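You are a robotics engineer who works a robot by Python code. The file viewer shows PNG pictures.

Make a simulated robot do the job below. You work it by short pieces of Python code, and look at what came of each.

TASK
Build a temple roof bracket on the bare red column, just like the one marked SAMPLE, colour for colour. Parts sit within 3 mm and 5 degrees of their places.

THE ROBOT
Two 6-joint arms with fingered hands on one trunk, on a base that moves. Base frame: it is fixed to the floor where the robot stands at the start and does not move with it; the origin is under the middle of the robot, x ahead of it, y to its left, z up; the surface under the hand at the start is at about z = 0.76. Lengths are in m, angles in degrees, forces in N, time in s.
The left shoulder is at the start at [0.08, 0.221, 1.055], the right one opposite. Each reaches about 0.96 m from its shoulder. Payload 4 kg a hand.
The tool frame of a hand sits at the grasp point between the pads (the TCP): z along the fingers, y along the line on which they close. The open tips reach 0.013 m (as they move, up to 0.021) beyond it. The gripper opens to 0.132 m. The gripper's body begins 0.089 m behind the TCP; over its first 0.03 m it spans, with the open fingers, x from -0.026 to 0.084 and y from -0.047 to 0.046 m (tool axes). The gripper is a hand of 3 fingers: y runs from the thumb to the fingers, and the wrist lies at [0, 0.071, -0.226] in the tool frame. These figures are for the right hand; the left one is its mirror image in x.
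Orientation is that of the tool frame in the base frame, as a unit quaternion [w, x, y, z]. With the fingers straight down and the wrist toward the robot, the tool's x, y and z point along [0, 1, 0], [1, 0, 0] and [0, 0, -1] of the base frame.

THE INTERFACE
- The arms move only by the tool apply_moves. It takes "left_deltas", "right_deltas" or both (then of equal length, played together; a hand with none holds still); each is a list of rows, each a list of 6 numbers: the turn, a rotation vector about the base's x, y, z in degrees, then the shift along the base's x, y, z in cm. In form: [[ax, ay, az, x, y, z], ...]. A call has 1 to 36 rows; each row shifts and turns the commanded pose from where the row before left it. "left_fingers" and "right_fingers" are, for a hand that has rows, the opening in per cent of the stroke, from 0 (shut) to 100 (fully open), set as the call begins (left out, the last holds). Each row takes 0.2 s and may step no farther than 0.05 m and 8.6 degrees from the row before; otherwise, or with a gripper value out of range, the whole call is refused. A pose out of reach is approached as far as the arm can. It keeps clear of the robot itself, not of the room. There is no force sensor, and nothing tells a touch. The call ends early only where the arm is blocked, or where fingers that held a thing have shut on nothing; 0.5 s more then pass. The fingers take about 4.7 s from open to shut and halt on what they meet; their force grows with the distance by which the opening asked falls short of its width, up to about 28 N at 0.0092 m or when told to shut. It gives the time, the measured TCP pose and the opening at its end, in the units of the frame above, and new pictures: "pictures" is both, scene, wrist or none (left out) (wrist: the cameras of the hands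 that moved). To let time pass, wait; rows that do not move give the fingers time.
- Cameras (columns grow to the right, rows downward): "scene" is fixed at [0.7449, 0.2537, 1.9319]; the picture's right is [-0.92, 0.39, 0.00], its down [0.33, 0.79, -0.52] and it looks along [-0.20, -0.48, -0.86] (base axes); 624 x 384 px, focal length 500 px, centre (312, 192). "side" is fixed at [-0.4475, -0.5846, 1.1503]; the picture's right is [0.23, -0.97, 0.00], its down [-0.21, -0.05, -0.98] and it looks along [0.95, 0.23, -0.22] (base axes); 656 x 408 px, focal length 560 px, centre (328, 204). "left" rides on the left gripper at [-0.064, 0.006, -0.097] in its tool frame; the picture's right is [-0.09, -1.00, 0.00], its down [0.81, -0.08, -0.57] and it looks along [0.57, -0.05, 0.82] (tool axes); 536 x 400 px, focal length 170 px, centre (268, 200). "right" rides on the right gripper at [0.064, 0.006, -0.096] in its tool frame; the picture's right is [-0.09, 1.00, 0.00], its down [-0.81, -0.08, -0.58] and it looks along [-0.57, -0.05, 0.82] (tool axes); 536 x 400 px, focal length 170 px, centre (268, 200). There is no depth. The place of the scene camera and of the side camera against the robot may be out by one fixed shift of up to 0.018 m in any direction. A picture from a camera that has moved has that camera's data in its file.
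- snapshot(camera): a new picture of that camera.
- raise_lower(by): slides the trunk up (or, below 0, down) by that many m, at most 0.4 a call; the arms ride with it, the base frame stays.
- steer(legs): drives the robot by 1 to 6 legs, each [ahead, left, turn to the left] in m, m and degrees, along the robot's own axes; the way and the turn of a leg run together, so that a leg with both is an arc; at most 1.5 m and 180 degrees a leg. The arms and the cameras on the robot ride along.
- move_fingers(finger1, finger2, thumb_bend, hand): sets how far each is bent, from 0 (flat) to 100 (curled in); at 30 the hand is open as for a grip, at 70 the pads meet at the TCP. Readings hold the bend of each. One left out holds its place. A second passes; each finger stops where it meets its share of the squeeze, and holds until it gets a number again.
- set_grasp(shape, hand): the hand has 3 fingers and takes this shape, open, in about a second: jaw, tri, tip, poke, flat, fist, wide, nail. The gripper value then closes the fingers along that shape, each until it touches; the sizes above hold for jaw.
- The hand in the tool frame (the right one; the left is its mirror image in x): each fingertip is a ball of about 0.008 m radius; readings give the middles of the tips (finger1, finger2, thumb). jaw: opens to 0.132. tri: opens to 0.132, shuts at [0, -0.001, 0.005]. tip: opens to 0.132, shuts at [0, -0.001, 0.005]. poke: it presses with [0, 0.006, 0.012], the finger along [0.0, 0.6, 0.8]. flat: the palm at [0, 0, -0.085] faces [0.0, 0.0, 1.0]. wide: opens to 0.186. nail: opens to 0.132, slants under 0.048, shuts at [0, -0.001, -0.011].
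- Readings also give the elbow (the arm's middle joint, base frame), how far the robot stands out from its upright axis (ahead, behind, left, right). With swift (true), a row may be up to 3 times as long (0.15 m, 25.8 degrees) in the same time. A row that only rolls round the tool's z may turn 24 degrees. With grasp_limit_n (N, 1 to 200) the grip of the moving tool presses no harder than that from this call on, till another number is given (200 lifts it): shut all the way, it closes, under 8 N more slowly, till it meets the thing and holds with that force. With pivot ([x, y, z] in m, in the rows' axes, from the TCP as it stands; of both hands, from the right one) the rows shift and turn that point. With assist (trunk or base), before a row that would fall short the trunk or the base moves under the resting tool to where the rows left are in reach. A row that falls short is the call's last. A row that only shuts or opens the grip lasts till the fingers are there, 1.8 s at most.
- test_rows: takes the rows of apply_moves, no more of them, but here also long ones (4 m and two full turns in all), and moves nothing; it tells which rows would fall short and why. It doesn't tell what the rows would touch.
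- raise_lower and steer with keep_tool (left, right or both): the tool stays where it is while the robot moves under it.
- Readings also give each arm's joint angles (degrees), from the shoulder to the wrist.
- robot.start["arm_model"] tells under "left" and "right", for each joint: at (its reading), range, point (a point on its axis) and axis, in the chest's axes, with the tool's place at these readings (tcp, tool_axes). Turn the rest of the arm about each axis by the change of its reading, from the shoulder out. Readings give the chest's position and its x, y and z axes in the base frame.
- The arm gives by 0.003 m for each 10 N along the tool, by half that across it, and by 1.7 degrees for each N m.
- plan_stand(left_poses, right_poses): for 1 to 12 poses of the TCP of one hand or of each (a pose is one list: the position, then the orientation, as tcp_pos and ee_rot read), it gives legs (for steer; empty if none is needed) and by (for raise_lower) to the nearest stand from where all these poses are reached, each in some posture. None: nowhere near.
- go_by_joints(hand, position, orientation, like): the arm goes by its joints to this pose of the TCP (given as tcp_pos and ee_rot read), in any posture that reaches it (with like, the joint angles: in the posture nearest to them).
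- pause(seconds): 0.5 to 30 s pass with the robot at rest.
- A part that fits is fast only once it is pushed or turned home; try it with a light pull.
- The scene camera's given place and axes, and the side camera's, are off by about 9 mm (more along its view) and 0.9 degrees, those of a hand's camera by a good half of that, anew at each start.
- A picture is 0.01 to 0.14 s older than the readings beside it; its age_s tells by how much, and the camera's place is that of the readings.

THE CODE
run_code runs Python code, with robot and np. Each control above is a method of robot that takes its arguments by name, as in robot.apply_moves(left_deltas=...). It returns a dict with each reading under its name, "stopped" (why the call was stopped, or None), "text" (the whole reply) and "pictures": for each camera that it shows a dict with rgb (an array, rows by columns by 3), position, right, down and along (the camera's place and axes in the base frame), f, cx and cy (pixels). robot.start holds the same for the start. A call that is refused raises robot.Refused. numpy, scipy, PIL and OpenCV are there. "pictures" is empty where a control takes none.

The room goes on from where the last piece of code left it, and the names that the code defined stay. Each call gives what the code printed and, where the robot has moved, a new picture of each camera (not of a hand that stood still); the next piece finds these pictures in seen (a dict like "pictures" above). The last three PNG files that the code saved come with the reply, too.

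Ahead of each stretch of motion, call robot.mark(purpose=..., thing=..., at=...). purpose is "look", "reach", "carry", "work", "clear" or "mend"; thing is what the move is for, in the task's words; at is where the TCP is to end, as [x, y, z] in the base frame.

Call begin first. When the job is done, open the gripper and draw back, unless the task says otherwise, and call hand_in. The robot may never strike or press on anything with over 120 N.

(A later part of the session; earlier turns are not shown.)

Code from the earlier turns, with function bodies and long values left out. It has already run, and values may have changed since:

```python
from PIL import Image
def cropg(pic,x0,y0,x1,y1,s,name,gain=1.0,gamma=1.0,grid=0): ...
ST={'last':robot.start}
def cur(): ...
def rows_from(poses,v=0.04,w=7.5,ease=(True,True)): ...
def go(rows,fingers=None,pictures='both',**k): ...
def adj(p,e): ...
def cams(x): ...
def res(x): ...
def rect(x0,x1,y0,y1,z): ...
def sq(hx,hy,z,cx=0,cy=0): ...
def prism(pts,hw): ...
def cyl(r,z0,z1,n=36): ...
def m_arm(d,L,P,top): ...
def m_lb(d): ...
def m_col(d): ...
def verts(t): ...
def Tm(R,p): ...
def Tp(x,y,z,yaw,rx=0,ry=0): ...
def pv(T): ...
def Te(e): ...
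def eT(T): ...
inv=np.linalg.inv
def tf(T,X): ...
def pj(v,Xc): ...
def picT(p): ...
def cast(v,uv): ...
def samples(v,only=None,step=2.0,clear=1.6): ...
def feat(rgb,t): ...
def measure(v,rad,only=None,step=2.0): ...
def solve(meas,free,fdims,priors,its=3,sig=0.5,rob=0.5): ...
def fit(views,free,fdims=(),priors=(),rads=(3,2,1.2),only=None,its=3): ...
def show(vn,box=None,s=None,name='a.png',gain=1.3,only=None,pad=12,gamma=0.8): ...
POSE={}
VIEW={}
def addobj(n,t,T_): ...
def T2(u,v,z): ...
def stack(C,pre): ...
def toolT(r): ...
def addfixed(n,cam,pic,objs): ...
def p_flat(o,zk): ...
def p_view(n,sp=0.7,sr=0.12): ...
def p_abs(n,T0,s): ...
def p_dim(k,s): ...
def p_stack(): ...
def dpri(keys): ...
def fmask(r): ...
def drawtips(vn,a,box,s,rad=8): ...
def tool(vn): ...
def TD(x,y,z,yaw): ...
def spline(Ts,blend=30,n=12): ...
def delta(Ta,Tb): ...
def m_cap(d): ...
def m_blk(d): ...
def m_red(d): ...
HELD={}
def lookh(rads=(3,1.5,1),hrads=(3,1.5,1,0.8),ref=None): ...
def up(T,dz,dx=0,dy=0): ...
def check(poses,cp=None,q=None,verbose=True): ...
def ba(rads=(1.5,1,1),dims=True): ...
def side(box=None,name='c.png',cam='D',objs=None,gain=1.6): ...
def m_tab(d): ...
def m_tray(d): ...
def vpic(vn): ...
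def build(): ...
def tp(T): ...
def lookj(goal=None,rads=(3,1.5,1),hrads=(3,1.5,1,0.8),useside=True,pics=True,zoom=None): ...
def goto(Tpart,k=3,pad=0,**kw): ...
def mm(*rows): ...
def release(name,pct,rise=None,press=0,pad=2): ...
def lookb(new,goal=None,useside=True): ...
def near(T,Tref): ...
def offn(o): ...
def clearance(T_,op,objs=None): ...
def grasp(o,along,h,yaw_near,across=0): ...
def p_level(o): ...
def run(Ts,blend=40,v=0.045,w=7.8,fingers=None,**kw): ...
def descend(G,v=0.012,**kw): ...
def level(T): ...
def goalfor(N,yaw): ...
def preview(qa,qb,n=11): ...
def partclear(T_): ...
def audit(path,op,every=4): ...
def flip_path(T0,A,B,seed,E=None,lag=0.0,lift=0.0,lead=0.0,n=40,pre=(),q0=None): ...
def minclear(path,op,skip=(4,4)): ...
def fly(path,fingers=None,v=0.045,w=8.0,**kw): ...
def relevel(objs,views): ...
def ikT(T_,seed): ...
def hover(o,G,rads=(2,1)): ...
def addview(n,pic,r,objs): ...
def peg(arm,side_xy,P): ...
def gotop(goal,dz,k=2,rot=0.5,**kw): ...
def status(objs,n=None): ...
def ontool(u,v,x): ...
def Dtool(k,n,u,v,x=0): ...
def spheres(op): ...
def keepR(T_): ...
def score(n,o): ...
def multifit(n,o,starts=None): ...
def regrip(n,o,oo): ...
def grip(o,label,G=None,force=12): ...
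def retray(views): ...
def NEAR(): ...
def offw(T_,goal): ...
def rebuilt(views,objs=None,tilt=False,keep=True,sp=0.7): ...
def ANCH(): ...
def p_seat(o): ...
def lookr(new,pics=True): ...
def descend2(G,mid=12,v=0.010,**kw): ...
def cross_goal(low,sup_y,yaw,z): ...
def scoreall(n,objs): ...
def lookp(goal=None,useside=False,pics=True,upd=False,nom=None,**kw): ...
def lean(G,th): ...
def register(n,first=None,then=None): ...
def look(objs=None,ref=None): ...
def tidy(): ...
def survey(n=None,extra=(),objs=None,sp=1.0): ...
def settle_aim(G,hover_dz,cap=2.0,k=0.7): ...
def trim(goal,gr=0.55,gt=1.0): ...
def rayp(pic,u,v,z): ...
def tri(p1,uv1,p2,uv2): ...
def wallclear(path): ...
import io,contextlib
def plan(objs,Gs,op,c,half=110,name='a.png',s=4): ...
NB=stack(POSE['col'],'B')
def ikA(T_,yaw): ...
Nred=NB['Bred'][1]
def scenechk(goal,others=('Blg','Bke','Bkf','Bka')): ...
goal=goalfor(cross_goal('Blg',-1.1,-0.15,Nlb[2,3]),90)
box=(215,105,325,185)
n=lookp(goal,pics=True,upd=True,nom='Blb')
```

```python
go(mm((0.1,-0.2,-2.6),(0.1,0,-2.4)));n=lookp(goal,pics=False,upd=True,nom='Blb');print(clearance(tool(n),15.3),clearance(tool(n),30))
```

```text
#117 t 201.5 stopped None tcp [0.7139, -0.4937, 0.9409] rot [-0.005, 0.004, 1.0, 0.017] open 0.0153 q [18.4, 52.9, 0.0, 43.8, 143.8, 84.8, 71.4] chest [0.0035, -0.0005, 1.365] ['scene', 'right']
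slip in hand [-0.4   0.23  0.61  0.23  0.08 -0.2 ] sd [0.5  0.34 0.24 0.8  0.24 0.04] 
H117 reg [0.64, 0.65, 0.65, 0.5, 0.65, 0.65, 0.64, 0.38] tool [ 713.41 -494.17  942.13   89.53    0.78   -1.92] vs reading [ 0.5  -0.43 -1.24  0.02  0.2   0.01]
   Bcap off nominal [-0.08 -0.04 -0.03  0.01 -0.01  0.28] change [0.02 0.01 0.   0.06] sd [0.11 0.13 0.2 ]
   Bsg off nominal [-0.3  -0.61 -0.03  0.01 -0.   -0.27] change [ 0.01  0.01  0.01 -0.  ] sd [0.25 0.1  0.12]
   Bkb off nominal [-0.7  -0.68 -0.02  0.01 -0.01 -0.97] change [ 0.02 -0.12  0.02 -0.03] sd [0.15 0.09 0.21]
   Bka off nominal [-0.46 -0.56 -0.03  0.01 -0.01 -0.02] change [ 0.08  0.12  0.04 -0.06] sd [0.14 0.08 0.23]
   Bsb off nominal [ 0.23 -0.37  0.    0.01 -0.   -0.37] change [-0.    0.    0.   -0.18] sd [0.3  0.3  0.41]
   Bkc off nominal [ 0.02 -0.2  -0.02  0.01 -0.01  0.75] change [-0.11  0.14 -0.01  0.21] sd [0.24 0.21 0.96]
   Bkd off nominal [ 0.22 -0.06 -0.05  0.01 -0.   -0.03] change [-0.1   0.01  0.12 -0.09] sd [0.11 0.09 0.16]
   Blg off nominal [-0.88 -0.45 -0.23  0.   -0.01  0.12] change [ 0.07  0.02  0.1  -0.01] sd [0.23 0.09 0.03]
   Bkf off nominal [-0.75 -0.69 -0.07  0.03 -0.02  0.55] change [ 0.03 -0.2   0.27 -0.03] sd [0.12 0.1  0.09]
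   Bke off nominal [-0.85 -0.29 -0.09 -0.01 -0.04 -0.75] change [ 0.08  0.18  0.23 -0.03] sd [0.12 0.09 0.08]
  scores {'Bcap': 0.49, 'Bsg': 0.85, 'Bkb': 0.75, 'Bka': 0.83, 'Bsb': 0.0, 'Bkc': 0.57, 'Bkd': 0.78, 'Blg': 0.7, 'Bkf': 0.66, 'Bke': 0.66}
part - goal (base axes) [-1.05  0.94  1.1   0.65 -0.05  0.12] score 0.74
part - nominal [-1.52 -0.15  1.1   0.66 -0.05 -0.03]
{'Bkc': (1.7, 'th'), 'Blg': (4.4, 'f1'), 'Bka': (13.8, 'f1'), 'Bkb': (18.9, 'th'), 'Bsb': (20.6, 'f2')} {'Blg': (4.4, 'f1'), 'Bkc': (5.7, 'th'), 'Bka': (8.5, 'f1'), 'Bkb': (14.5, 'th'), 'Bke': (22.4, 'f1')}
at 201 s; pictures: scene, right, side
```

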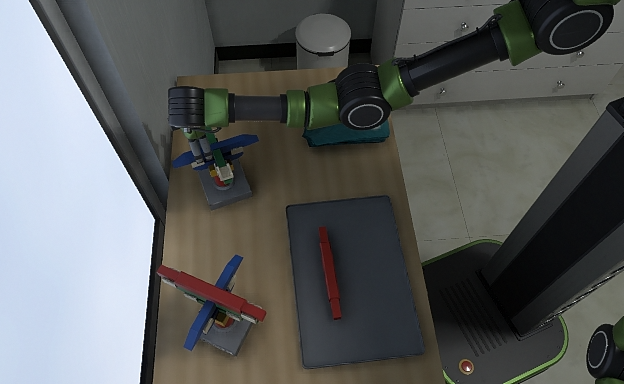

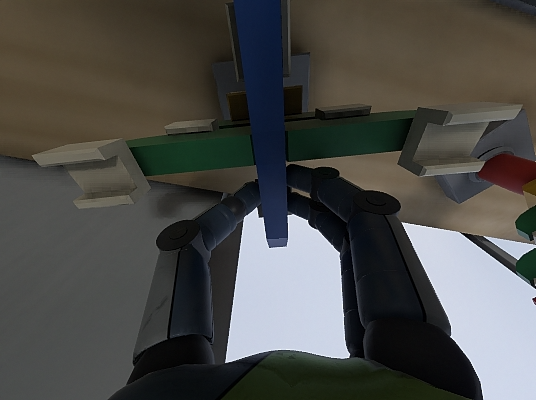

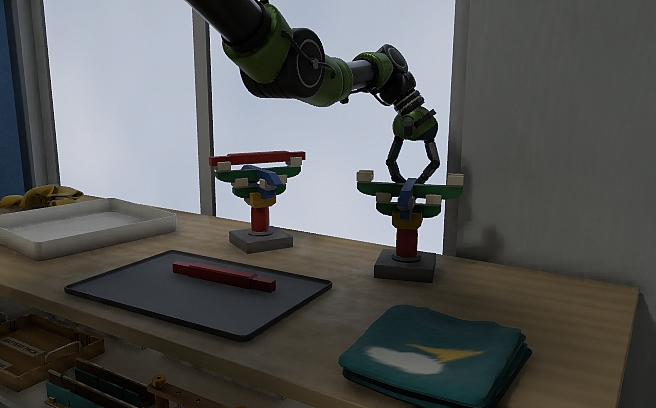

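```python
go(mm((0.5,0,-0.4)));n=lookp(goal,pics=False,nom='Blb')
release('Blb',23,rise=46,pad=1);n=lookr('Blb')
```

```text
#118 t 202.1 stopped None tcp [0.7157, -0.4941, 0.9413] rot [-0.005, 0.004, 1.0, 0.017] open 0.0153 q [18.4, 53.4, 0.0, 42.9, 143.8, 84.4, 71.8] chest [0.0034, -0.0005, 1.365] ['scene', 'right']
slip in hand [ 0.02  0.26  0.25  0.52  0.41 -0.12] sd [0.5  0.33 0.23 0.77 0.24 0.04] 
H118 reg [0.47, 0.31, 0.32, 0.44, 0.31, 0.33, 0.31, 0.48] tool [ 714.06 -494.38  941.88   89.45    0.6    -1.9 ] vs reading [ 1.64 -0.27 -0.58  0.05  0.02  0.09]
part - goal (base axes) [ 0.04  1.    0.9   1.18  0.29 -0.05] score 0.72
part - nominal [-0.43 -0.1   0.9   1.18  0.3  -0.2 ]
#119 t 204.4 stopped None tcp [0.7136, -0.4925, 0.9875] rot [-0.005, 0.004, 1.0, 0.017] open 0.0315 q [18.3, 54.1, 0.0, 49.3, 143.9, 90.2, 67.6] chest [0.0034, -0.0004, 1.365] ['scene', 'right']
H119 reg [0.7, 0.7, 0.7, 0.7, 0.7, 0.7, 0.7, 0.7] tool [ 714.64 -493.17  988.05   89.49    0.6    -1.95] vs reading [-1.04 -0.65 -0.58 -0.    0.01  0.04]
   Bcap off nominal [-0.6   0.2  -0.02  0.   -0.01  1.25] change [-0.51  0.25  0.    0.97] sd [0.14 0.16 0.3 ]
   Bsg off nominal [-0.22 -0.57 -0.03  0.01 -0.   -0.27] change [ 0.08 -0.01  0.    0.  ] sd [0.25 0.1  0.17]
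   Bkb off nominal [-0.52 -0.48 -0.02  0.01  0.   -0.93] change [-0.02 -0.02  0.   -0.05] sd [0.2  0.1  0.37]
   Bka off nominal [-0.25 -0.6  -0.01  0.01 -0.    0.22] change [-0.05  0.06 -0.01 -0.04] sd [0.19 0.09 0.37]
   Bsb off nominal [ 0.22 -0.36  0.    0.01 -0.   -0.47] change [ 0.    0.01  0.   -0.1 ] sd [0.3  0.29 0.42]
   Bkc off nominal [ 0.06  0.08  0.    0.01 -0.    0.17] change [0.05 0.03 0.   0.07] sd [0.19 0.14 0.61]
   Bkd off nominal [ 0.35  0.01 -0.03  0.01 -0.01  0.06] change [-0.08  0.02  0.03  0.02] sd [0.11 0.1  0.24]
   Blg off nominal [-0.42 -0.41 -0.09  0.    0.01 -0.09] change [ 0.02  0.1   0.01 -0.01] sd [0.23 0.09 0.04]
   Bkf off nominal [-0.45 -0.5  -0.12  0.02 -0.    0.37] change [ 0.01 -0.15  0.07 -0.04] sd [0.12 0.1  0.17]
   Bke off nominal [ 0.09 -0.51 -0.14  0.   -0.   -0.96] change [ 0.05  0.16  0.05 -0.02] sd [0.13 0.08 0.16]
   Blb off nominal [-0.27 -0.43 -0.07  0.01 -0.03 -0.14] change [ 0.08  0.02  0.02 -0.01] sd [0.19 0.09 0.04]
  scores {'Bcap': 0.34, 'Bsg': 0.83, 'Bkb': 0.73, 'Bka': 0.67, 'Bsb': 0.0, 'Bkc': 0.5, 'Bkd': 0.79, 'Blg': 0.75, 'Bkf': 0.65, 'Bke': 0.68, 'Blb': 0.66}
free fit Blb [-0.14 -0.36 -0.37  0.16 -0.22 -0.14] sd [0.4  0.33 0.3  0.75 0.19 0.04]
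at 204 s; pictures: scene, right, side, a.png, b.png
```

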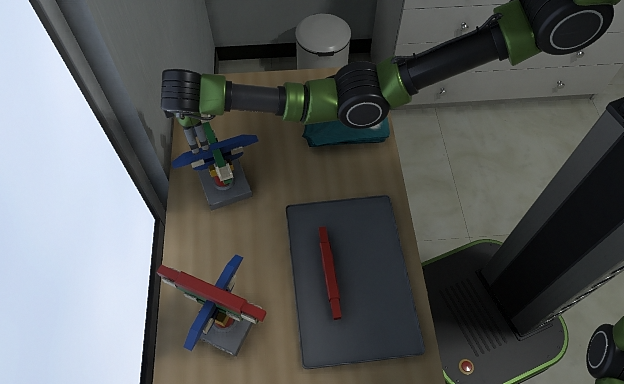

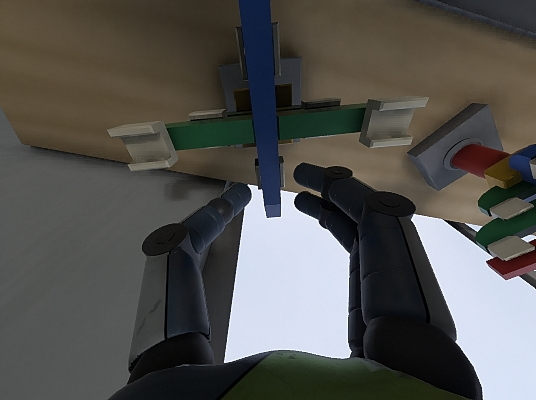

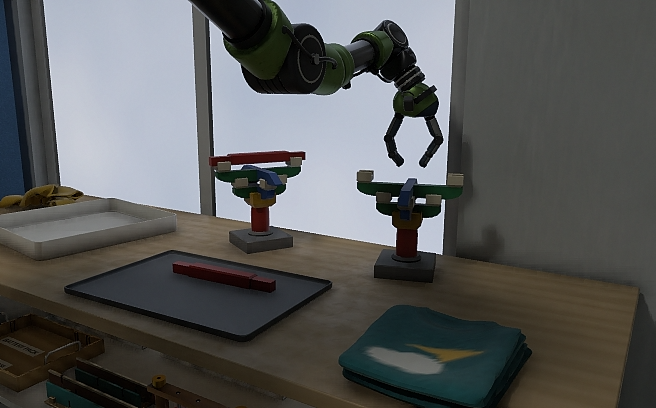

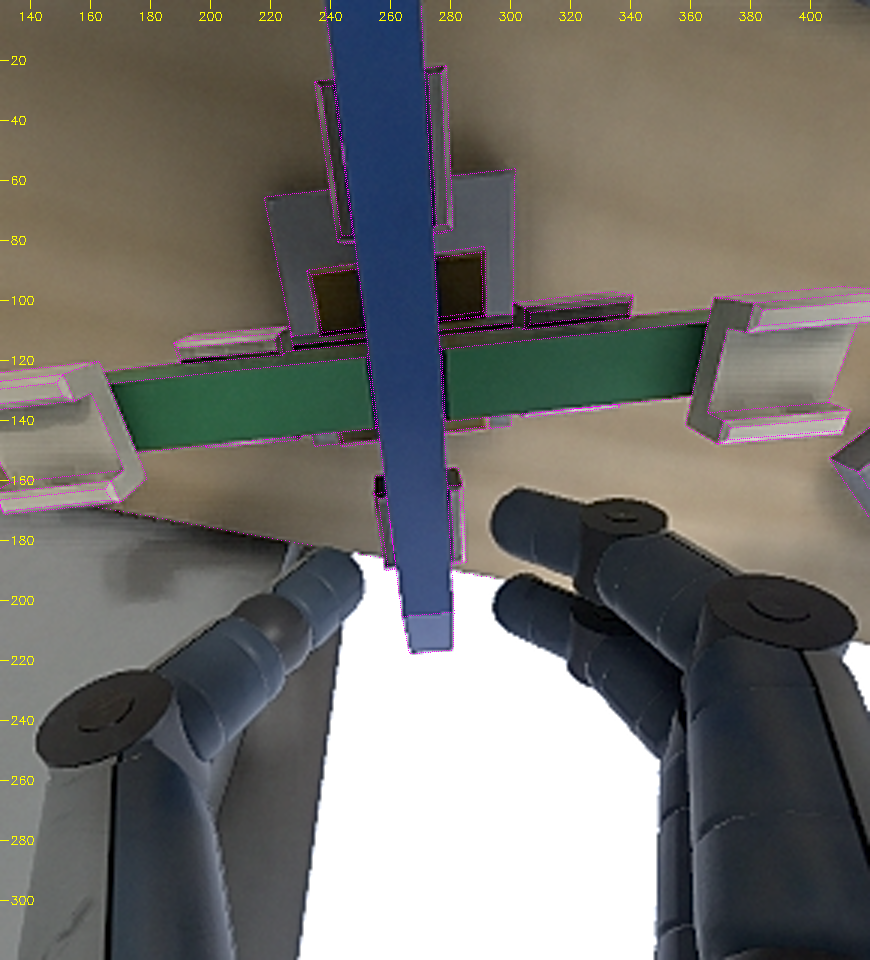

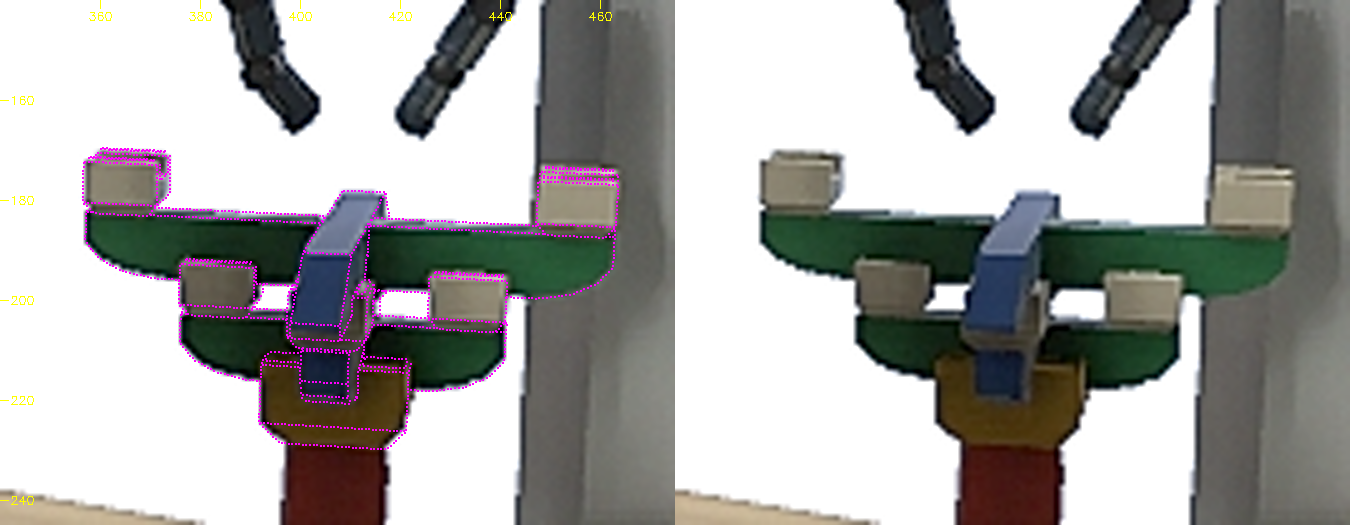

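```python
POSE['Bcap']=NB['Bcap'][1]@Tp(-0.15,-0.05,0,0.1)
G=grasp('red',4,12.5,165);H=up(G,26);T0=tool(ST['view'])
W=[T0,TD(665,-468,1018,100),TD(545,-300,930,138),up(H,25,-3,-12)@Tp(0,0,0,3),H];path=spline(W,[0,35,70,20,0]);minclear(path,33,(0,6));Q=check(path);print(len(rows_from(path,v=0.045,w=7.8)))
for p,R in path[::4]: print((p*1000).round(),list(clearance(Tm(R,p*1000),33).items())[:3])
```

```text
[('red', (17.9, 'f2')), ('Bke', (26.8, 'f2')), ('Blb', (32.9, 'th')), ('Blg', (33.5, 'f1')), ('tray', (38.2, 'f1'))] [('Xlb', (125.8, 'th'))]
bad 0 of 78 min [-14.   1.  48. 144.  68.  29.] max [ 18.  55. 112. 161.  97.  68.] end [-14.   1. 103. 161.  68.  30.]
13
[ 715. -493.  988.] [('Blb', (32.9, 'th')), ('Blg', (33.5, 'f1')), ('Bke', (40.5, 'f1'))]
[ 706. -489.  994.] [('Blg', (36.6, 'f1')), ('Blb', (36.8, 'th')), ('Bke', (40.9, 'f1'))]
[ 697. -484.  999.] [('Bke', (40.5, 'f2')), ('Blb', (41.4, 'th')), ('Blg', (41.7, 'f1'))]
[ 685. -478. 1006.] [('Bke', (39.6, 'f2')), ('Blb', (47.6, 'th')), ('Blg', (47.7, 'th'))]
[ 669. -466. 1011.] [('Bke', (35.7, 'f2')), ('Blg', (52.8, 'f2')), ('Blb', (53.0, 'th'))]
[ 653. -451. 1008.] [('Bke', (28.4, 'f2')), ('Blg', (48.8, 'f2')), ('Blb', (51.3, 'th'))]
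[ 635. -426.  996.] [('Bke', (29.8, 'f2')), ('Blg', (46.1, 'th')), ('Blb', (49.3, 'th'))]
[ 611. -393.  979.] [('Bke', (35.1, 'th')), ('Blg', (48.8, 'th')), ('Bka', (56.0, 'th'))]
[ 588. -361.  962.] [('Bke', (48.7, 'th')), ('Blg', (62.3, 'th')), ('Bka', (75.3, 'th'))]
[ 564. -323.  942.] [('Bke', (63.4, 'th')), ('Blg', (77.0, 'th')), ('Bka', (99.9, 'th'))]
[ 546. -284.  918.] [('Bke', (95.9, 'th')), ('Blg', (101.9, 'th')), ('red', (121.0, 'f2'))]
[ 535. -243.  890.] [('red', (88.8, 'f2')), ('tray', (107.5, 'th')), ('tab', (117.1, 'f1'))]
[ 530. -219.  874.] [('red', (72.1, 'f1')), ('tray', (94.6, 'th')), ('tab', (100.5, 'f1'))]
[ 526. -195.  857.] [('red', (55.5, 'f1')), ('tray', (80.1, 'f1')), ('tab', (83.9, 'f1'))]
[ 522. -175.  843.] [('red', (41.4, 'f2')), ('tray', (65.6, 'f1')), ('tab', (69.4, 'f1'))]
[ 521. -165.  834.] [('red', (33.7, 'f2')), ('tray', (57.2, 'f1')), ('tab', (61.0, 'f1'))]
[ 521. -158.  826.] [('red', (25.9, 'f2')), ('tray', (48.4, 'f1')), ('tab', (52.2, 'f1'))]
[ 522. -154.  819.] [('red', (20.2, 'f2')), ('tray', (41.6, 'f1')), ('tab', (45.4, 'f1'))]
[ 522. -152.  814.] [('red', (17.1, 'f2')), ('tray', (37.1, 'f1')), ('tab', (40.9, 'f1'))]
[ 523. -150.  810.] [('red', (14.0, 'f1')), ('tray', (32.6, 'f1')), ('tab', (36.3, 'f1'))]
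at 204 s; pictures: none, as the robot has not moved
```

```python
W=[T0,TD(660,-468,1020,100),TD(540,-305,935,138),up(H,25,-3,-12)@Tp(0,0,0,3),H]
robot.mark(purpose='reach',thing='red beam',at=list(G[:3,3]/1000))
run(W,blend=[0,35,70,20,0],fingers=26.5);G=hover('red',G)
```

```text
bad 0 of 78 min [-14.   1.  48. 144.  68.  29.] max [ 18.  55. 113. 161.  97.  68.] end [-14.   1. 103. 161.  68.  30.]
13 every row is in reach
#120 t 208.2 stopped None tcp [0.5219, -0.1513, 0.8055] rot [0.001, -0.608, 0.794, 0.002] open 0.0356 q [-13.0, 0.5, 0.0, 102.8, 161.3, 67.8, 29.6] chest [0.0028, -0.0, 1.3661] ['scene', 'right']
H120 reg [0.75, 0.75, 0.75, 0.75, 0.75, 0.75, 0.75, 0.75] tool [ 521.83 -152.06  805.81  165.18   -0.12   -0.13] vs reading [ 0.75 -0.13 -0.31 -0.02  0.11 -0.3 ]
part update [ 0.02 -0.16 -0.38 -0.22 -0.19 -0.08]
tool in grasp frame [  2.94   0.19 -23.64  -0.35   0.07   0.02] [[0.0121, 0.0249, 0.0048], [-0.0122, 0.0247, 0.0047], [0.0001, -0.0258, 0.0032]]
at 208 s; pictures: scene, right, side, a.png
```

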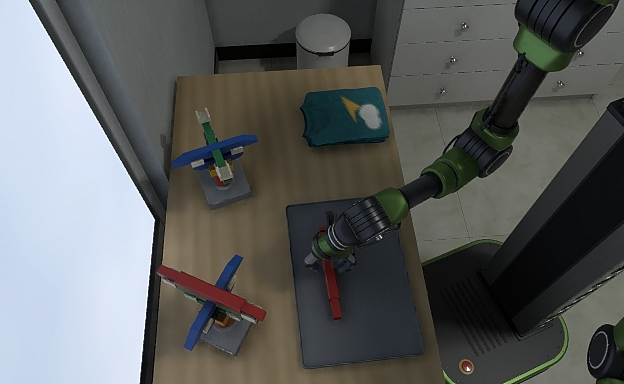

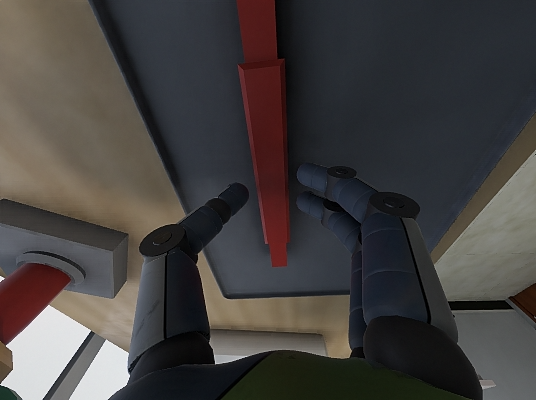

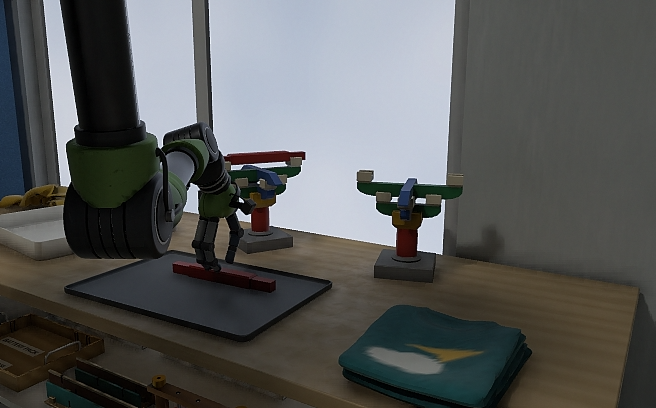

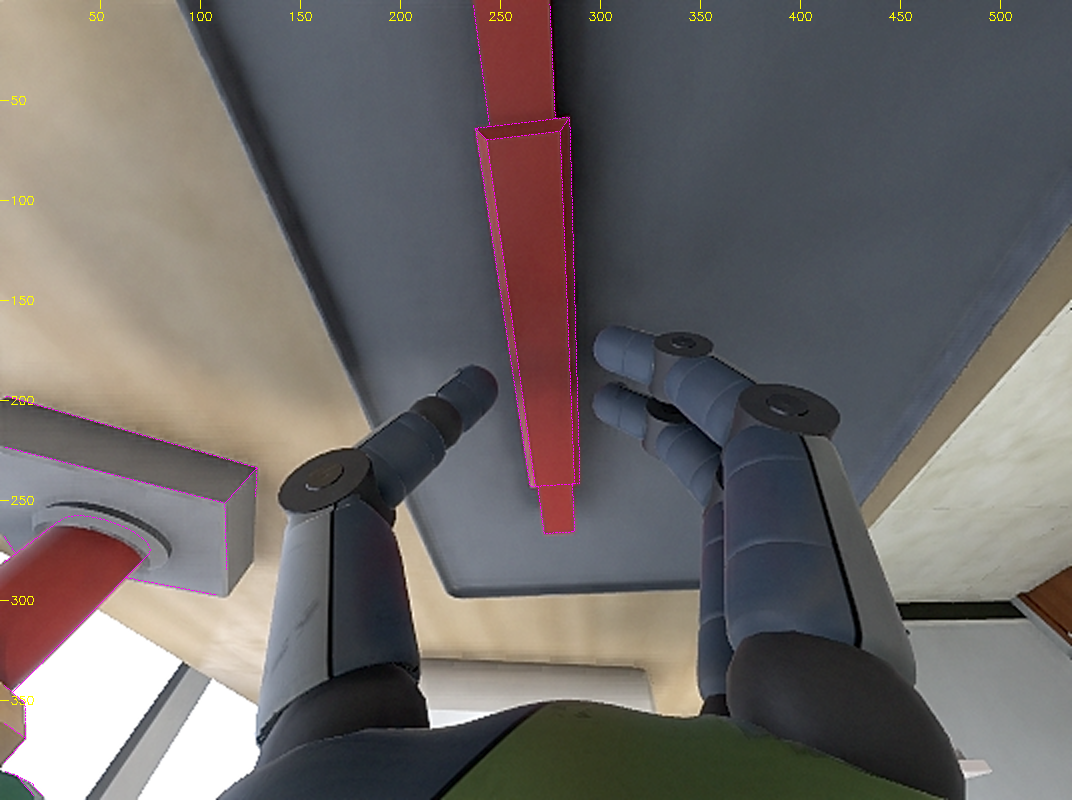

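```python
descend2(settle_aim(G,26));n=look();print(eT(inv(G)@tool(n)).round(2),clearance(tool(n),34));show(n,(150,30,400,300),4,name='a.png');
```

```text
#121 t 209.6 stopped None tcp [0.5218, -0.1487, 0.7828] rot [0.001, -0.609, 0.793, -0.002] open 0.0356 q [-13.4, -0.1, 0.0, 99.5, 160.1, 64.0, 31.4] chest [0.0028, 0.0001, 1.3661] ['scene', 'right']
H121 reg [0.78, 0.78, 0.78, 0.78, 0.78, 0.35, 0.78, 0.78] tool [ 520.79 -150.64  782.39  165.21    0.01    0.46] vs reading [ 2.14  0.47  0.41  0.21 -0.04 -0.16]
[ 1.91  1.64 -0.22  0.24  0.2  -0.01] {'red': (3.0, 'th'), 'tray': (5.1, 'f1'), 'tab': (8.8, 'f1'), 'Xcol': (139.9, 'th'), 'Xlb': (149.8, 'palm')}
at 210 s; pictures: scene, right, side, a.png
```

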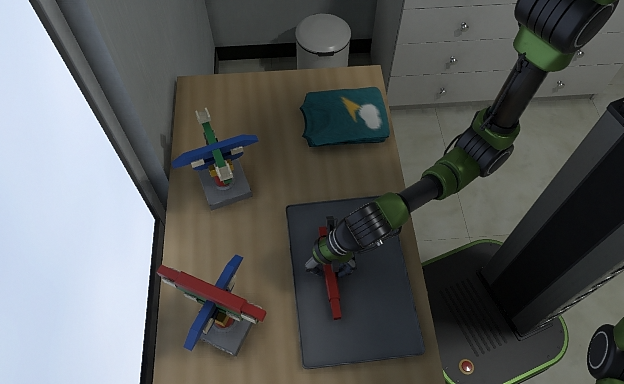

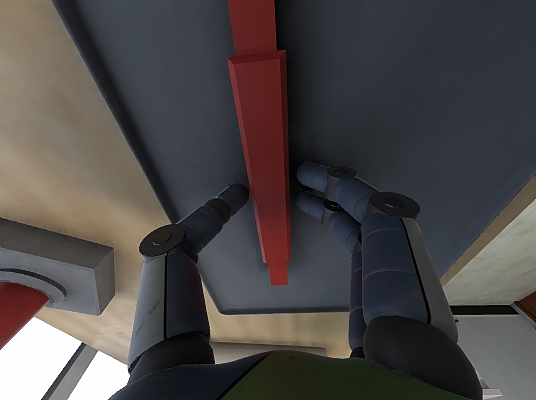

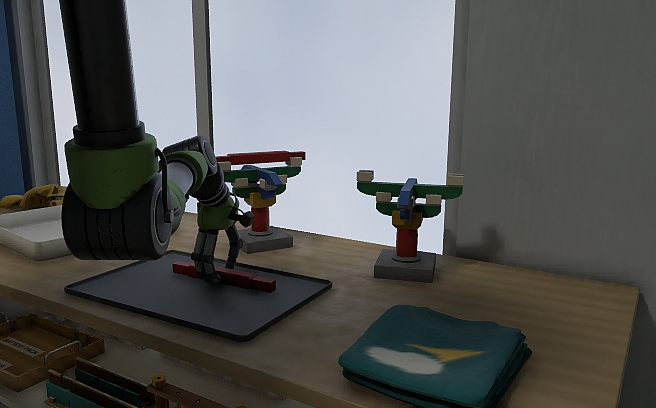

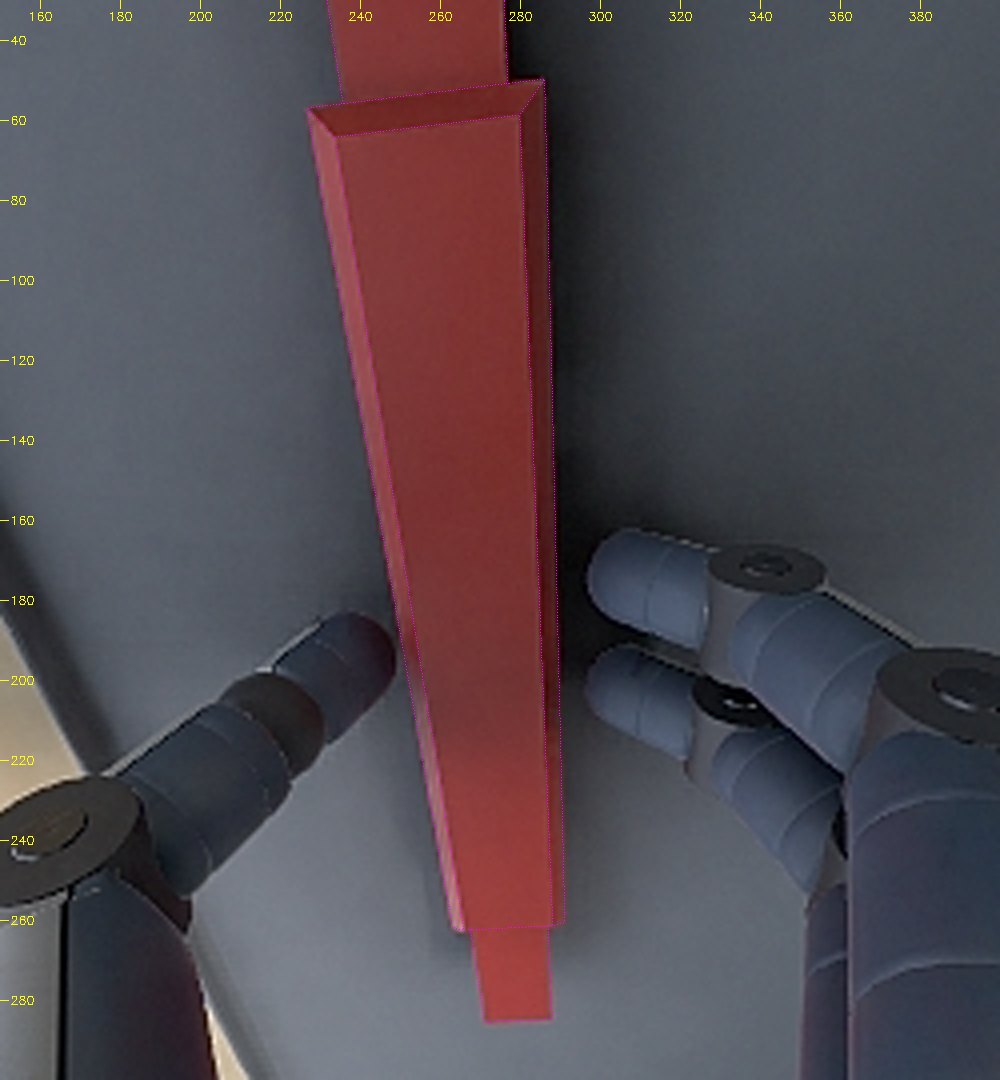

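```python
n=grip('red','red beam',tool(n)@Tp(0,-1.0,0,0),force=14)
m=(offn('Bke')[:2]+offn('Bkf')[:2])/2;yw=-np.degrees((offn('Bke')[0]-offn('Bkf')[0])/180);print(m,yw)
C=POSE['col'];goal=goalfor(C@Tp(m[0],m[1],Nred[2,3]-C[2,3],90+yw),180);Gp=goal@inv(HELD['T']);T0=tool(n);print(tp(Gp),clearance(Gp,24))
for lag,lead,lift,dzA,dxA,dyA,dzB,dx in [(0.8,0.6,0,60,0,0,70,-20),(0.9,0.9,0,60,-10,-20,70,-25),(1,0.9,0,70,-20,-30,70,-30),(1,1,2,60,-10,-25,65,-25)]:
    with contextlib.redirect_stdout(io.StringIO()):
        path,Q=flip_path(T0,up(T0,dzA,dxA,dyA),up(Gp,dzB,dx),[28,38,70,18,-75,155],E=up(Gp,18),lag=lag,lead=lead,lift=lift)
    minclear(path,24,(4,5));print(len(rows_from(path,v=0.045,w=8.0)),'to table edge',wallclear(path),Q.max(0).round())
```

```text
#122 t 211.4 stopped None tcp [0.5234, -0.1499, 0.7832] rot [0.001, -0.609, 0.793, -0.002] open 0.024 q [-13.5, 0.2, 0.0, 99.3, 160.0, 64.1, 31.5] chest [0.0029, -0.0, 1.3661] ['scene', 'right']
[[0.0117, 0.0189, 0.0049], [-0.0113, 0.0181, 0.0056], [-0.0007, -0.0206, 0.0035]]
H122 reg [0.65, 0.65, 0.65, 0.65, 0.65, 0.65, 0.64, 0.65] tool [ 523.82 -148.79  783.71  165.07    0.23    0.08] vs reading [-1.18 -0.12 -0.51 -0.17  0.18 -0.02]
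scores [0.76, 0.83, 0.74, 0.74, 0.45, 0.14, 0.12]
moved [ 1.76 -1.65  1.63 -1.74 -0.   -0.23] sd [0.09 0.51 0.32 1.38 0.2  0.06] {('H122', 'red@122'): (533, 0.12)} tcp in part [ 2.9  0.3 17.1]
[-0.18  -0.505] -0.17188733853924698
[ 680.1  -490.54  976.77  179.29    0.24   -1.67] {'Blb': (18.5, 'th'), 'Blg': (21.7, 'f2'), 'Bkd': (38.3, 'f2'), 'Bkc': (38.4, 'th'), 'Bka': (40.9, 'f2')}
[('Bke', (5.8, 'part')), ('Xlb', (5.9, 'part')), ('tray', (49.6, 'part')), ('Blg', (55.1, 'f1')), ('tab', (58.1, 'f2'))] [('Xlb', (5.9, 'part'))]
27 to table edge 34.7 [ 27.  42. 107. 161.  74. 158.]
[('Blb', (11.7, 'part')), ('Bke', (12.6, 'part')), ('Xlb', (20.7, 'part')), ('Blg', (32.4, 'f1')), ('tray', (49.5, 'part'))] [('Xlb', (20.7, 'part'))]
27 to table edge 49.2 [ 28.  41. 110. 163.  73. 158.]
[('Blb', (17.2, 'part')), ('Bke', (28.2, 'th')), ('Xlb', (39.0, 'part')), ('Blg', (46.2, 'th')), ('tray', (48.4, 'part'))] [('Xlb', (39.0, 'part'))]
28 to table edge 60.0 [ 28.  40. 113. 164.  75. 158.]
[('Blb', (10.8, 'part')), ('Bke', (15.7, 'part')), ('Xlb', (26.9, 'part')), ('Blg', (33.7, 'th')), ('tray', (49.6, 'part'))] [('Xlb', (26.9, 'part'))]
27 to table edge 48.9 [ 28.  41. 110. 163.  73. 158.]
at 211 s; pictures: scene, right, side, a.png
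```

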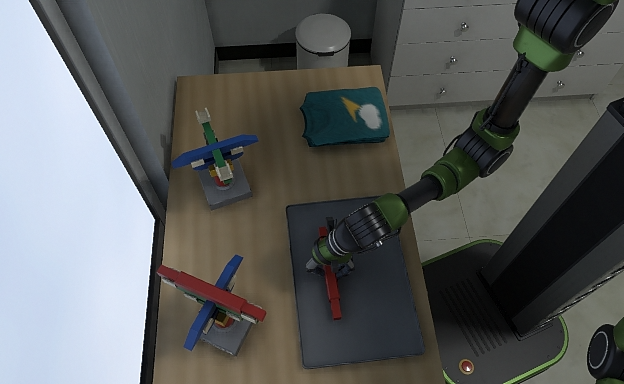

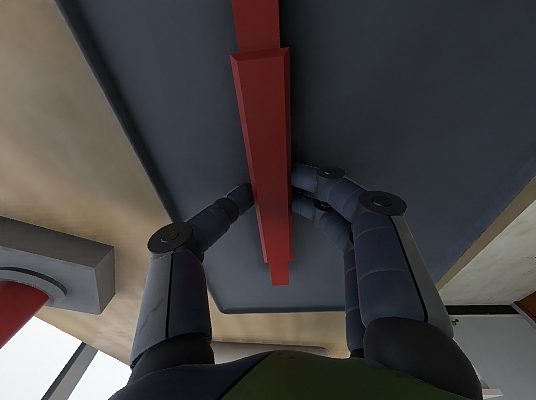

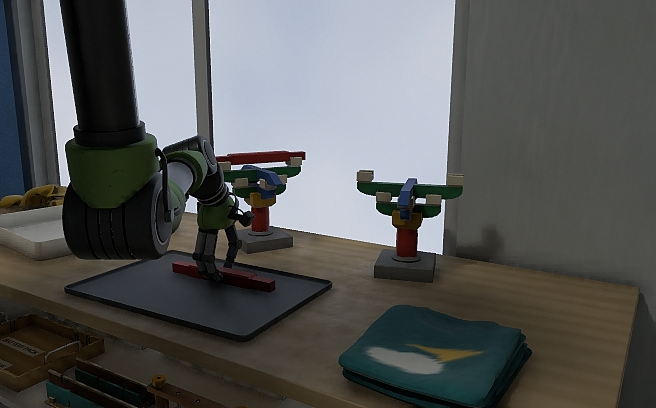

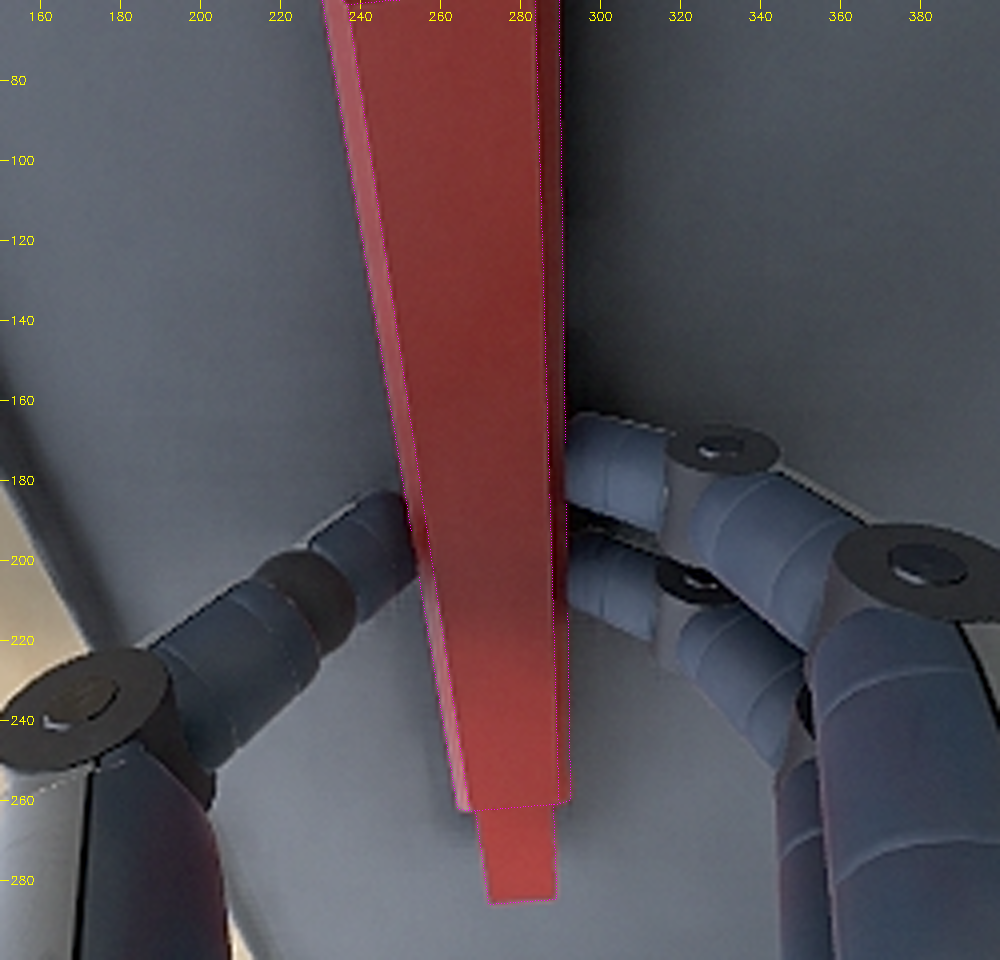

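```python
res=[]
import itertools
for lag,lead,dzA,dzB,dx in itertools.product((0.4,0.8),(0.3,0.7),(110,150),(70,90),(-30,-60)):
    with contextlib.redirect_stdout(io.StringIO()):
        path,Q=flip_path(T0,up(T0,dzA,-20,-10)@Tp(0,0,0,3),up(Gp,dzB,dx),[28,38,70,18,-75,155],E=up(Gp,18),lag=lag,lead=lead)
        b=minclear(path,24,(8,7))
    res.append((b[0][1][0],b[0][0],len(rows_from(path,v=0.045,w=8.0)),wallclear(path),(lag,lead,dzA,dzB,dx),round(max(p[2] for p,R in path)*1000)))
for r_ in sorted(res,reverse=True)[:22]: print(r_)
```

```text
(76.1, 'Xlb', 34, np.float64(54.6), (0.8, 0.3, 150, 90, -60), 1236)
(74.1, 'Xlb', 33, np.float64(35.7), (0.8, 0.3, 150, 90, -30), 1231)
(73.2, 'Xlb', 34, np.float64(39.6), (0.4, 0.3, 150, 90, -60), 1254)
(71.9, 'Xlb', 34, np.float64(19.6), (0.4, 0.3, 150, 90, -30), 1247)
(70.4, 'Xlb', 34, np.float64(57.0), (0.8, 0.7, 150, 90, -60), 1236)
(69.6, 'Xlb', 33, np.float64(38.0), (0.8, 0.7, 150, 90, -30), 1231)
(67.1, 'Xlb', 34, np.float64(42.0), (0.4, 0.7, 150, 90, -60), 1254)
(65.9, 'Xlb', 34, np.float64(21.6), (0.4, 0.7, 150, 90, -30), 1246)
(65.1, 'Bke', 34, np.float64(43.3), (0.4, 0.7, 150, 70, -60), 1244)
(64.9, 'Bke', 34, np.float64(40.6), (0.4, 0.3, 150, 70, -60), 1244)
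(62.7, 'Bke', 33, np.float64(58.2), (0.8, 0.7, 150, 70, -60), 1230)
(62.3, 'Bke', 33, np.float64(55.5), (0.8, 0.3, 150, 70, -60), 1230)
(62.2, 'Bke', 33, np.float64(20.7), (0.4, 0.3, 150, 70, -30), 1237)
(62.1, 'Bke', 33, np.float64(22.9), (0.4, 0.7, 150, 70, -30), 1237)
(58.8, 'Bke', 33, np.float64(36.6), (0.8, 0.3, 150, 70, -30), 1225)
(58.7, 'Bke', 33, np.float64(39.1), (0.8, 0.7, 150, 70, -30), 1225)
(49.2, 'Xlb', 32, np.float64(57.7), (0.8, 0.3, 110, 90, -60), 1183)
(48.4, 'Xlb', 31, np.float64(58.9), (0.8, 0.3, 110, 70, -60), 1177)
(48.1, 'Xlb', 31, np.float64(40.0), (0.8, 0.3, 110, 90, -30), 1177)
(47.2, 'Xlb', 30, np.float64(41.2), (0.8, 0.3, 110, 70, -30), 1171)
(44.5, 'Xlb', 32, np.float64(41.5), (0.4, 0.3, 110, 90, -60), 1209)
(43.6, 'Xlb', 31, np.float64(42.8), (0.4, 0.3, 110, 70, -60), 1199)
at 211 s; pictures: none, as the robot has not moved
```

```python
path,Q=flip_path(T0,up(T0,115,-22,-10)@Tp(0,0,0,3),up(Gp,72,-55),[28,38,70,18,-75,155],E=up(Gp,20),lag=0.85,lead=0.4);minclear(path,24,(8,3));print(wallclear(path),Q.max(0).round())
robot.mark(purpose='carry',thing='red beam',at=list(Gp[:3,3]/1000))
r=fly(path);n=lookp(goal,useside=True,upd=True)
```

```text
from [-14.   1. 118. 160.  84.  27.] to [ 29.  38.  91.  17. -94. 158.]
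[('Bkf', (37.3, 'part')), ('Xlb', (50.5, 'part')), ('Bke', (56.1, 'part')), ('Blb', (64.5, 'th')), ('Blg', (64.9, 'th'))] [('Xlb', (50.5, 'part'))]
58.4 [ 29.  38. 118. 160.  84. 158.]
31 every row is in reach
#123 t 218.1 stopped None tcp [0.6811, -0.4913, 0.9945] rot [-0.01, -0.702, 0.712, 0.011] open 0.0239 q [26.7, 40.9, 0.0, 75.4, 16.0, -81.2, 156.6] chest [0.0038, 0.0008, 1.3652] ['scene', 'right']
slip in hand [ 0.03 -0.3  -0.22 -0.48 -0.12  0.  ] sd [0.04 0.17 0.11 0.48 0.08 0.02] 
H123 reg [0.7, 0.7, 0.7, 0.7, 0.7, 0.7, 0.7, 0.7] tool [ 681.24 -490.26  995.46  179.23    0.02   -1.78] vs reading [-1.05 -0.1  -0.96 -0.08  0.09 -0.04]
   Bcap off nominal [-0.12 -0.   -0.    0.01 -0.    0.17] change [ 0.03  0.05 -0.    0.07] sd [0.23 0.24 0.66]
   Bsg off nominal [-0.26 -0.54 -0.04  0.01 -0.01 -0.36] change [-0.04 -0.   -0.01 -0.09] sd [0.26 0.29 1.14]
   Bkb off nominal [-0.53 -0.56 -0.02  0.01 -0.01 -0.4 ] change [-0.01 -0.08  0.    0.53] sd [0.28 0.29 1.33]
   Bka off nominal [-0.27 -0.61 -0.02  0.01 -0.01  0.51] change [-0.01 -0.   -0.01  0.29] sd [0.26 0.29 1.23]
   Bsb off nominal [ 0.16  0.17  0.02  0.01 -0.   -0.06] change [ 0.02 -0.08 -0.01 -0.02] sd [0.3  0.16 0.21]
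   Bkc off nominal [ 0.06  0.31 -0.01  0.01 -0.01 -0.08] change [ 0.01 -0.1  -0.01 -0.05] sd [0.21 0.15 0.62]
   Bkd off nominal [ 0.19  0.57 -0.01  0.01 -0.   -0.34] change [-0.03 -0.07 -0.01  0.03] sd [0.22 0.15 0.61]
   Blg off nominal [-0.45 -0.34 -0.05  0.   -0.   -0.06] change [-0.03  0.07  0.03  0.03] sd [0.23 0.29 0.73]
   Bkf off nominal [-0.43 -0.32 -0.11  0.01 -0.    0.5 ] change [-0.03  0.    0.02 -0.07] sd [0.27 0.13 0.41]
   Bke off nominal [ 0.04 -0.59 -0.1   0.01 -0.01 -0.13] change [-0.05 -0.08  0.04  0.83] sd [0.25 0.3  1.2 ]
   Blb off nominal [-0.15  0.02 -0.07  0.02 -0.   -0.18] change [-0.01 -0.11  0.02  0.01] sd [0.13 0.13 0.05]
  scores {'Bcap': 0.45, 'Bsg': 0.0, 'Bkb': 0.0, 'Bka': 0.0, 'Bsb': 0.82, 'Bkc': 0.62, 'Bkd': 0.51, 'Blg': 0.0, 'Bkf': 0.72, 'Bke': 0.0, 'Blb': 0.73}
part - goal (base axes) [ 1.45  0.81 18.47  0.31 -0.36 -0.08] score 0.67
part - goal, with side  [ 1.38  0.79 18.45  0.26 -0.18 -0.08] (158, 0.19)
at 218 s; pictures: scene, right, side, a.png, b.png
```

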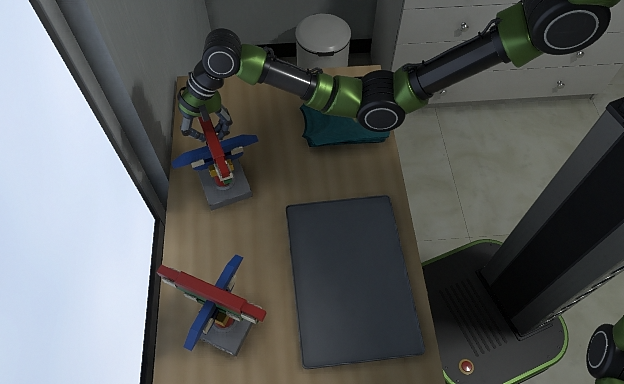

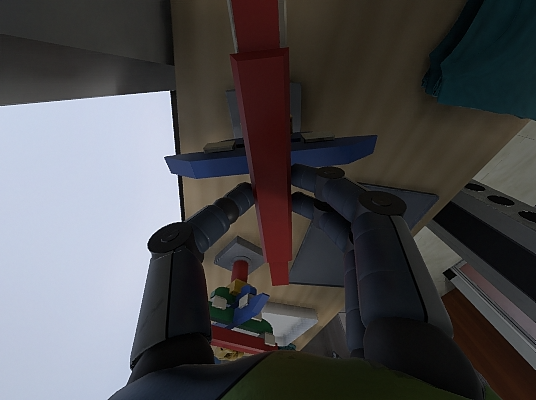

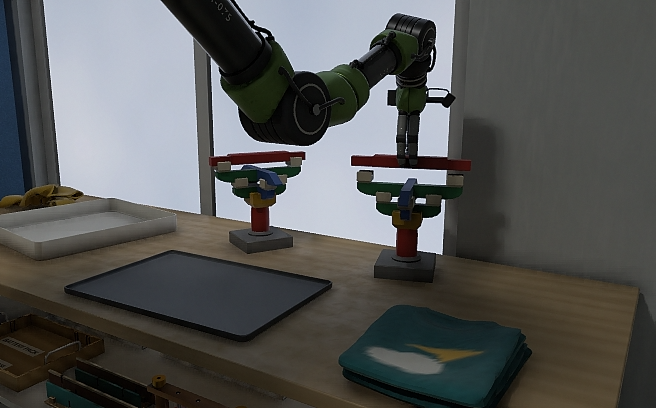

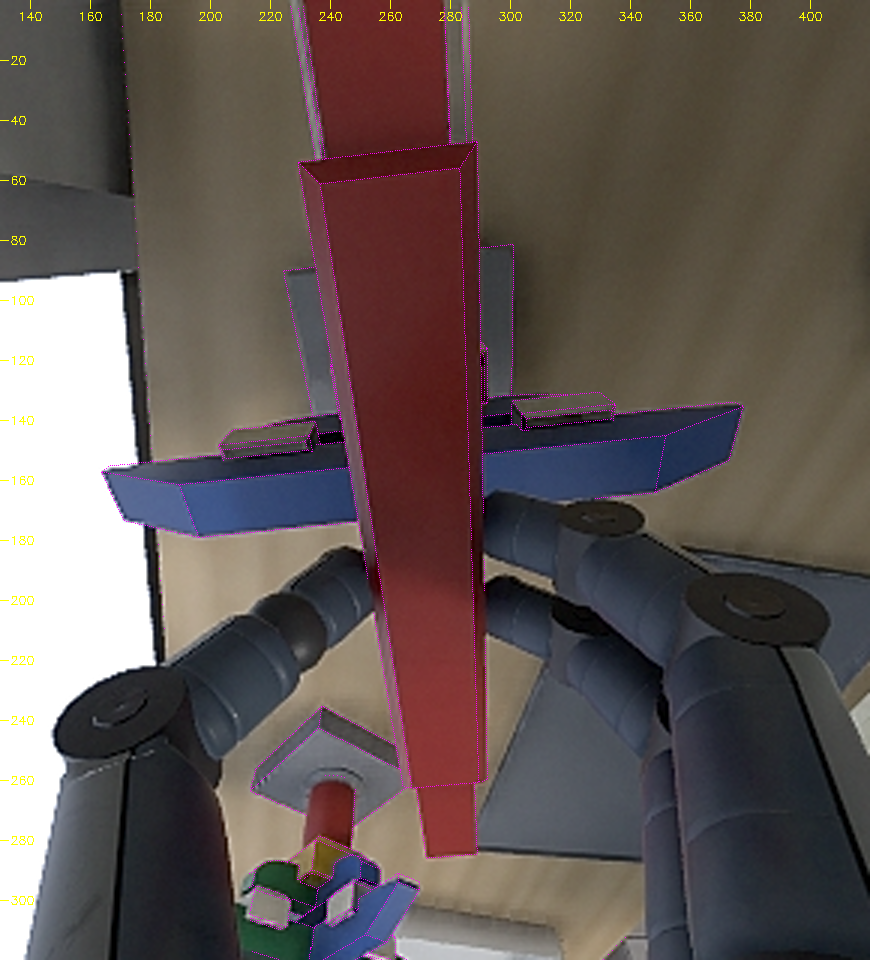

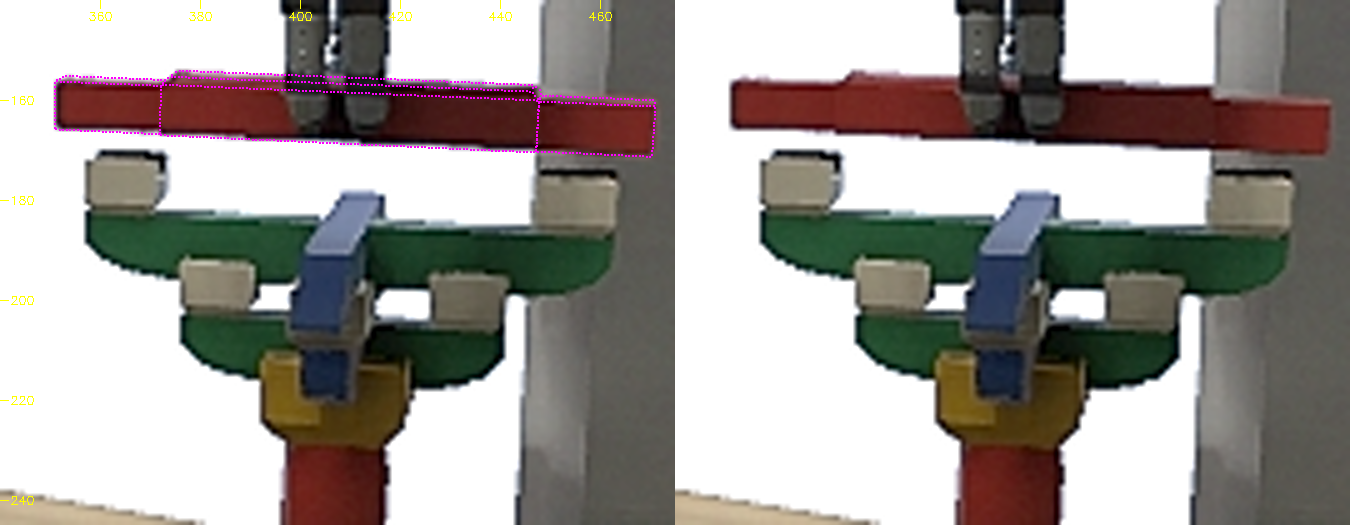

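```python
go([[-0.1,0,0.03,-0.045,-0.025,-0.38]]*2);n=lookp(goal,useside=True,pics=False);status(['Bkf','Blb'])
```

```text
#124 t 218.9 stopped None tcp [0.6811, -0.4912, 0.9879] rot [-0.009, -0.703, 0.711, 0.009] open 0.0239 q [26.8, 40.3, 0.0, 75.2, 16.1, -80.2, 156.3] chest [0.0039, 0.0007, 1.3652] ['scene', 'right']
slip in hand [ 0.02 -0.09 -0.06 -0.26 -0.08  0.  ] sd [0.04 0.17 0.11 0.47 0.08 0.02] 
H124 reg [0.72, 0.72, 0.72, 0.72, 0.72, 0.72, 0.72, 0.72] tool [ 680.18 -490.29  987.78  179.22    0.08   -1.61] vs reading [-0.9   0.92  0.14 -0.16  0.07  0.13]
part - goal (base axes) [ 0.43  0.32 10.7   0.3  -0.61 -0.07] score 0.69
part - goal, with side  [ 0.38  0.3  10.71  0.25 -0.46 -0.06] (156, 0.24)
   Bkf moved [-0.18  0.03 -0.28 -0.16 -0.09 -0.07]
   Blb moved [ 0.17  0.14 -0.25  0.25  0.04  0.02]
at 219 s; pictures: scene, right, side
```

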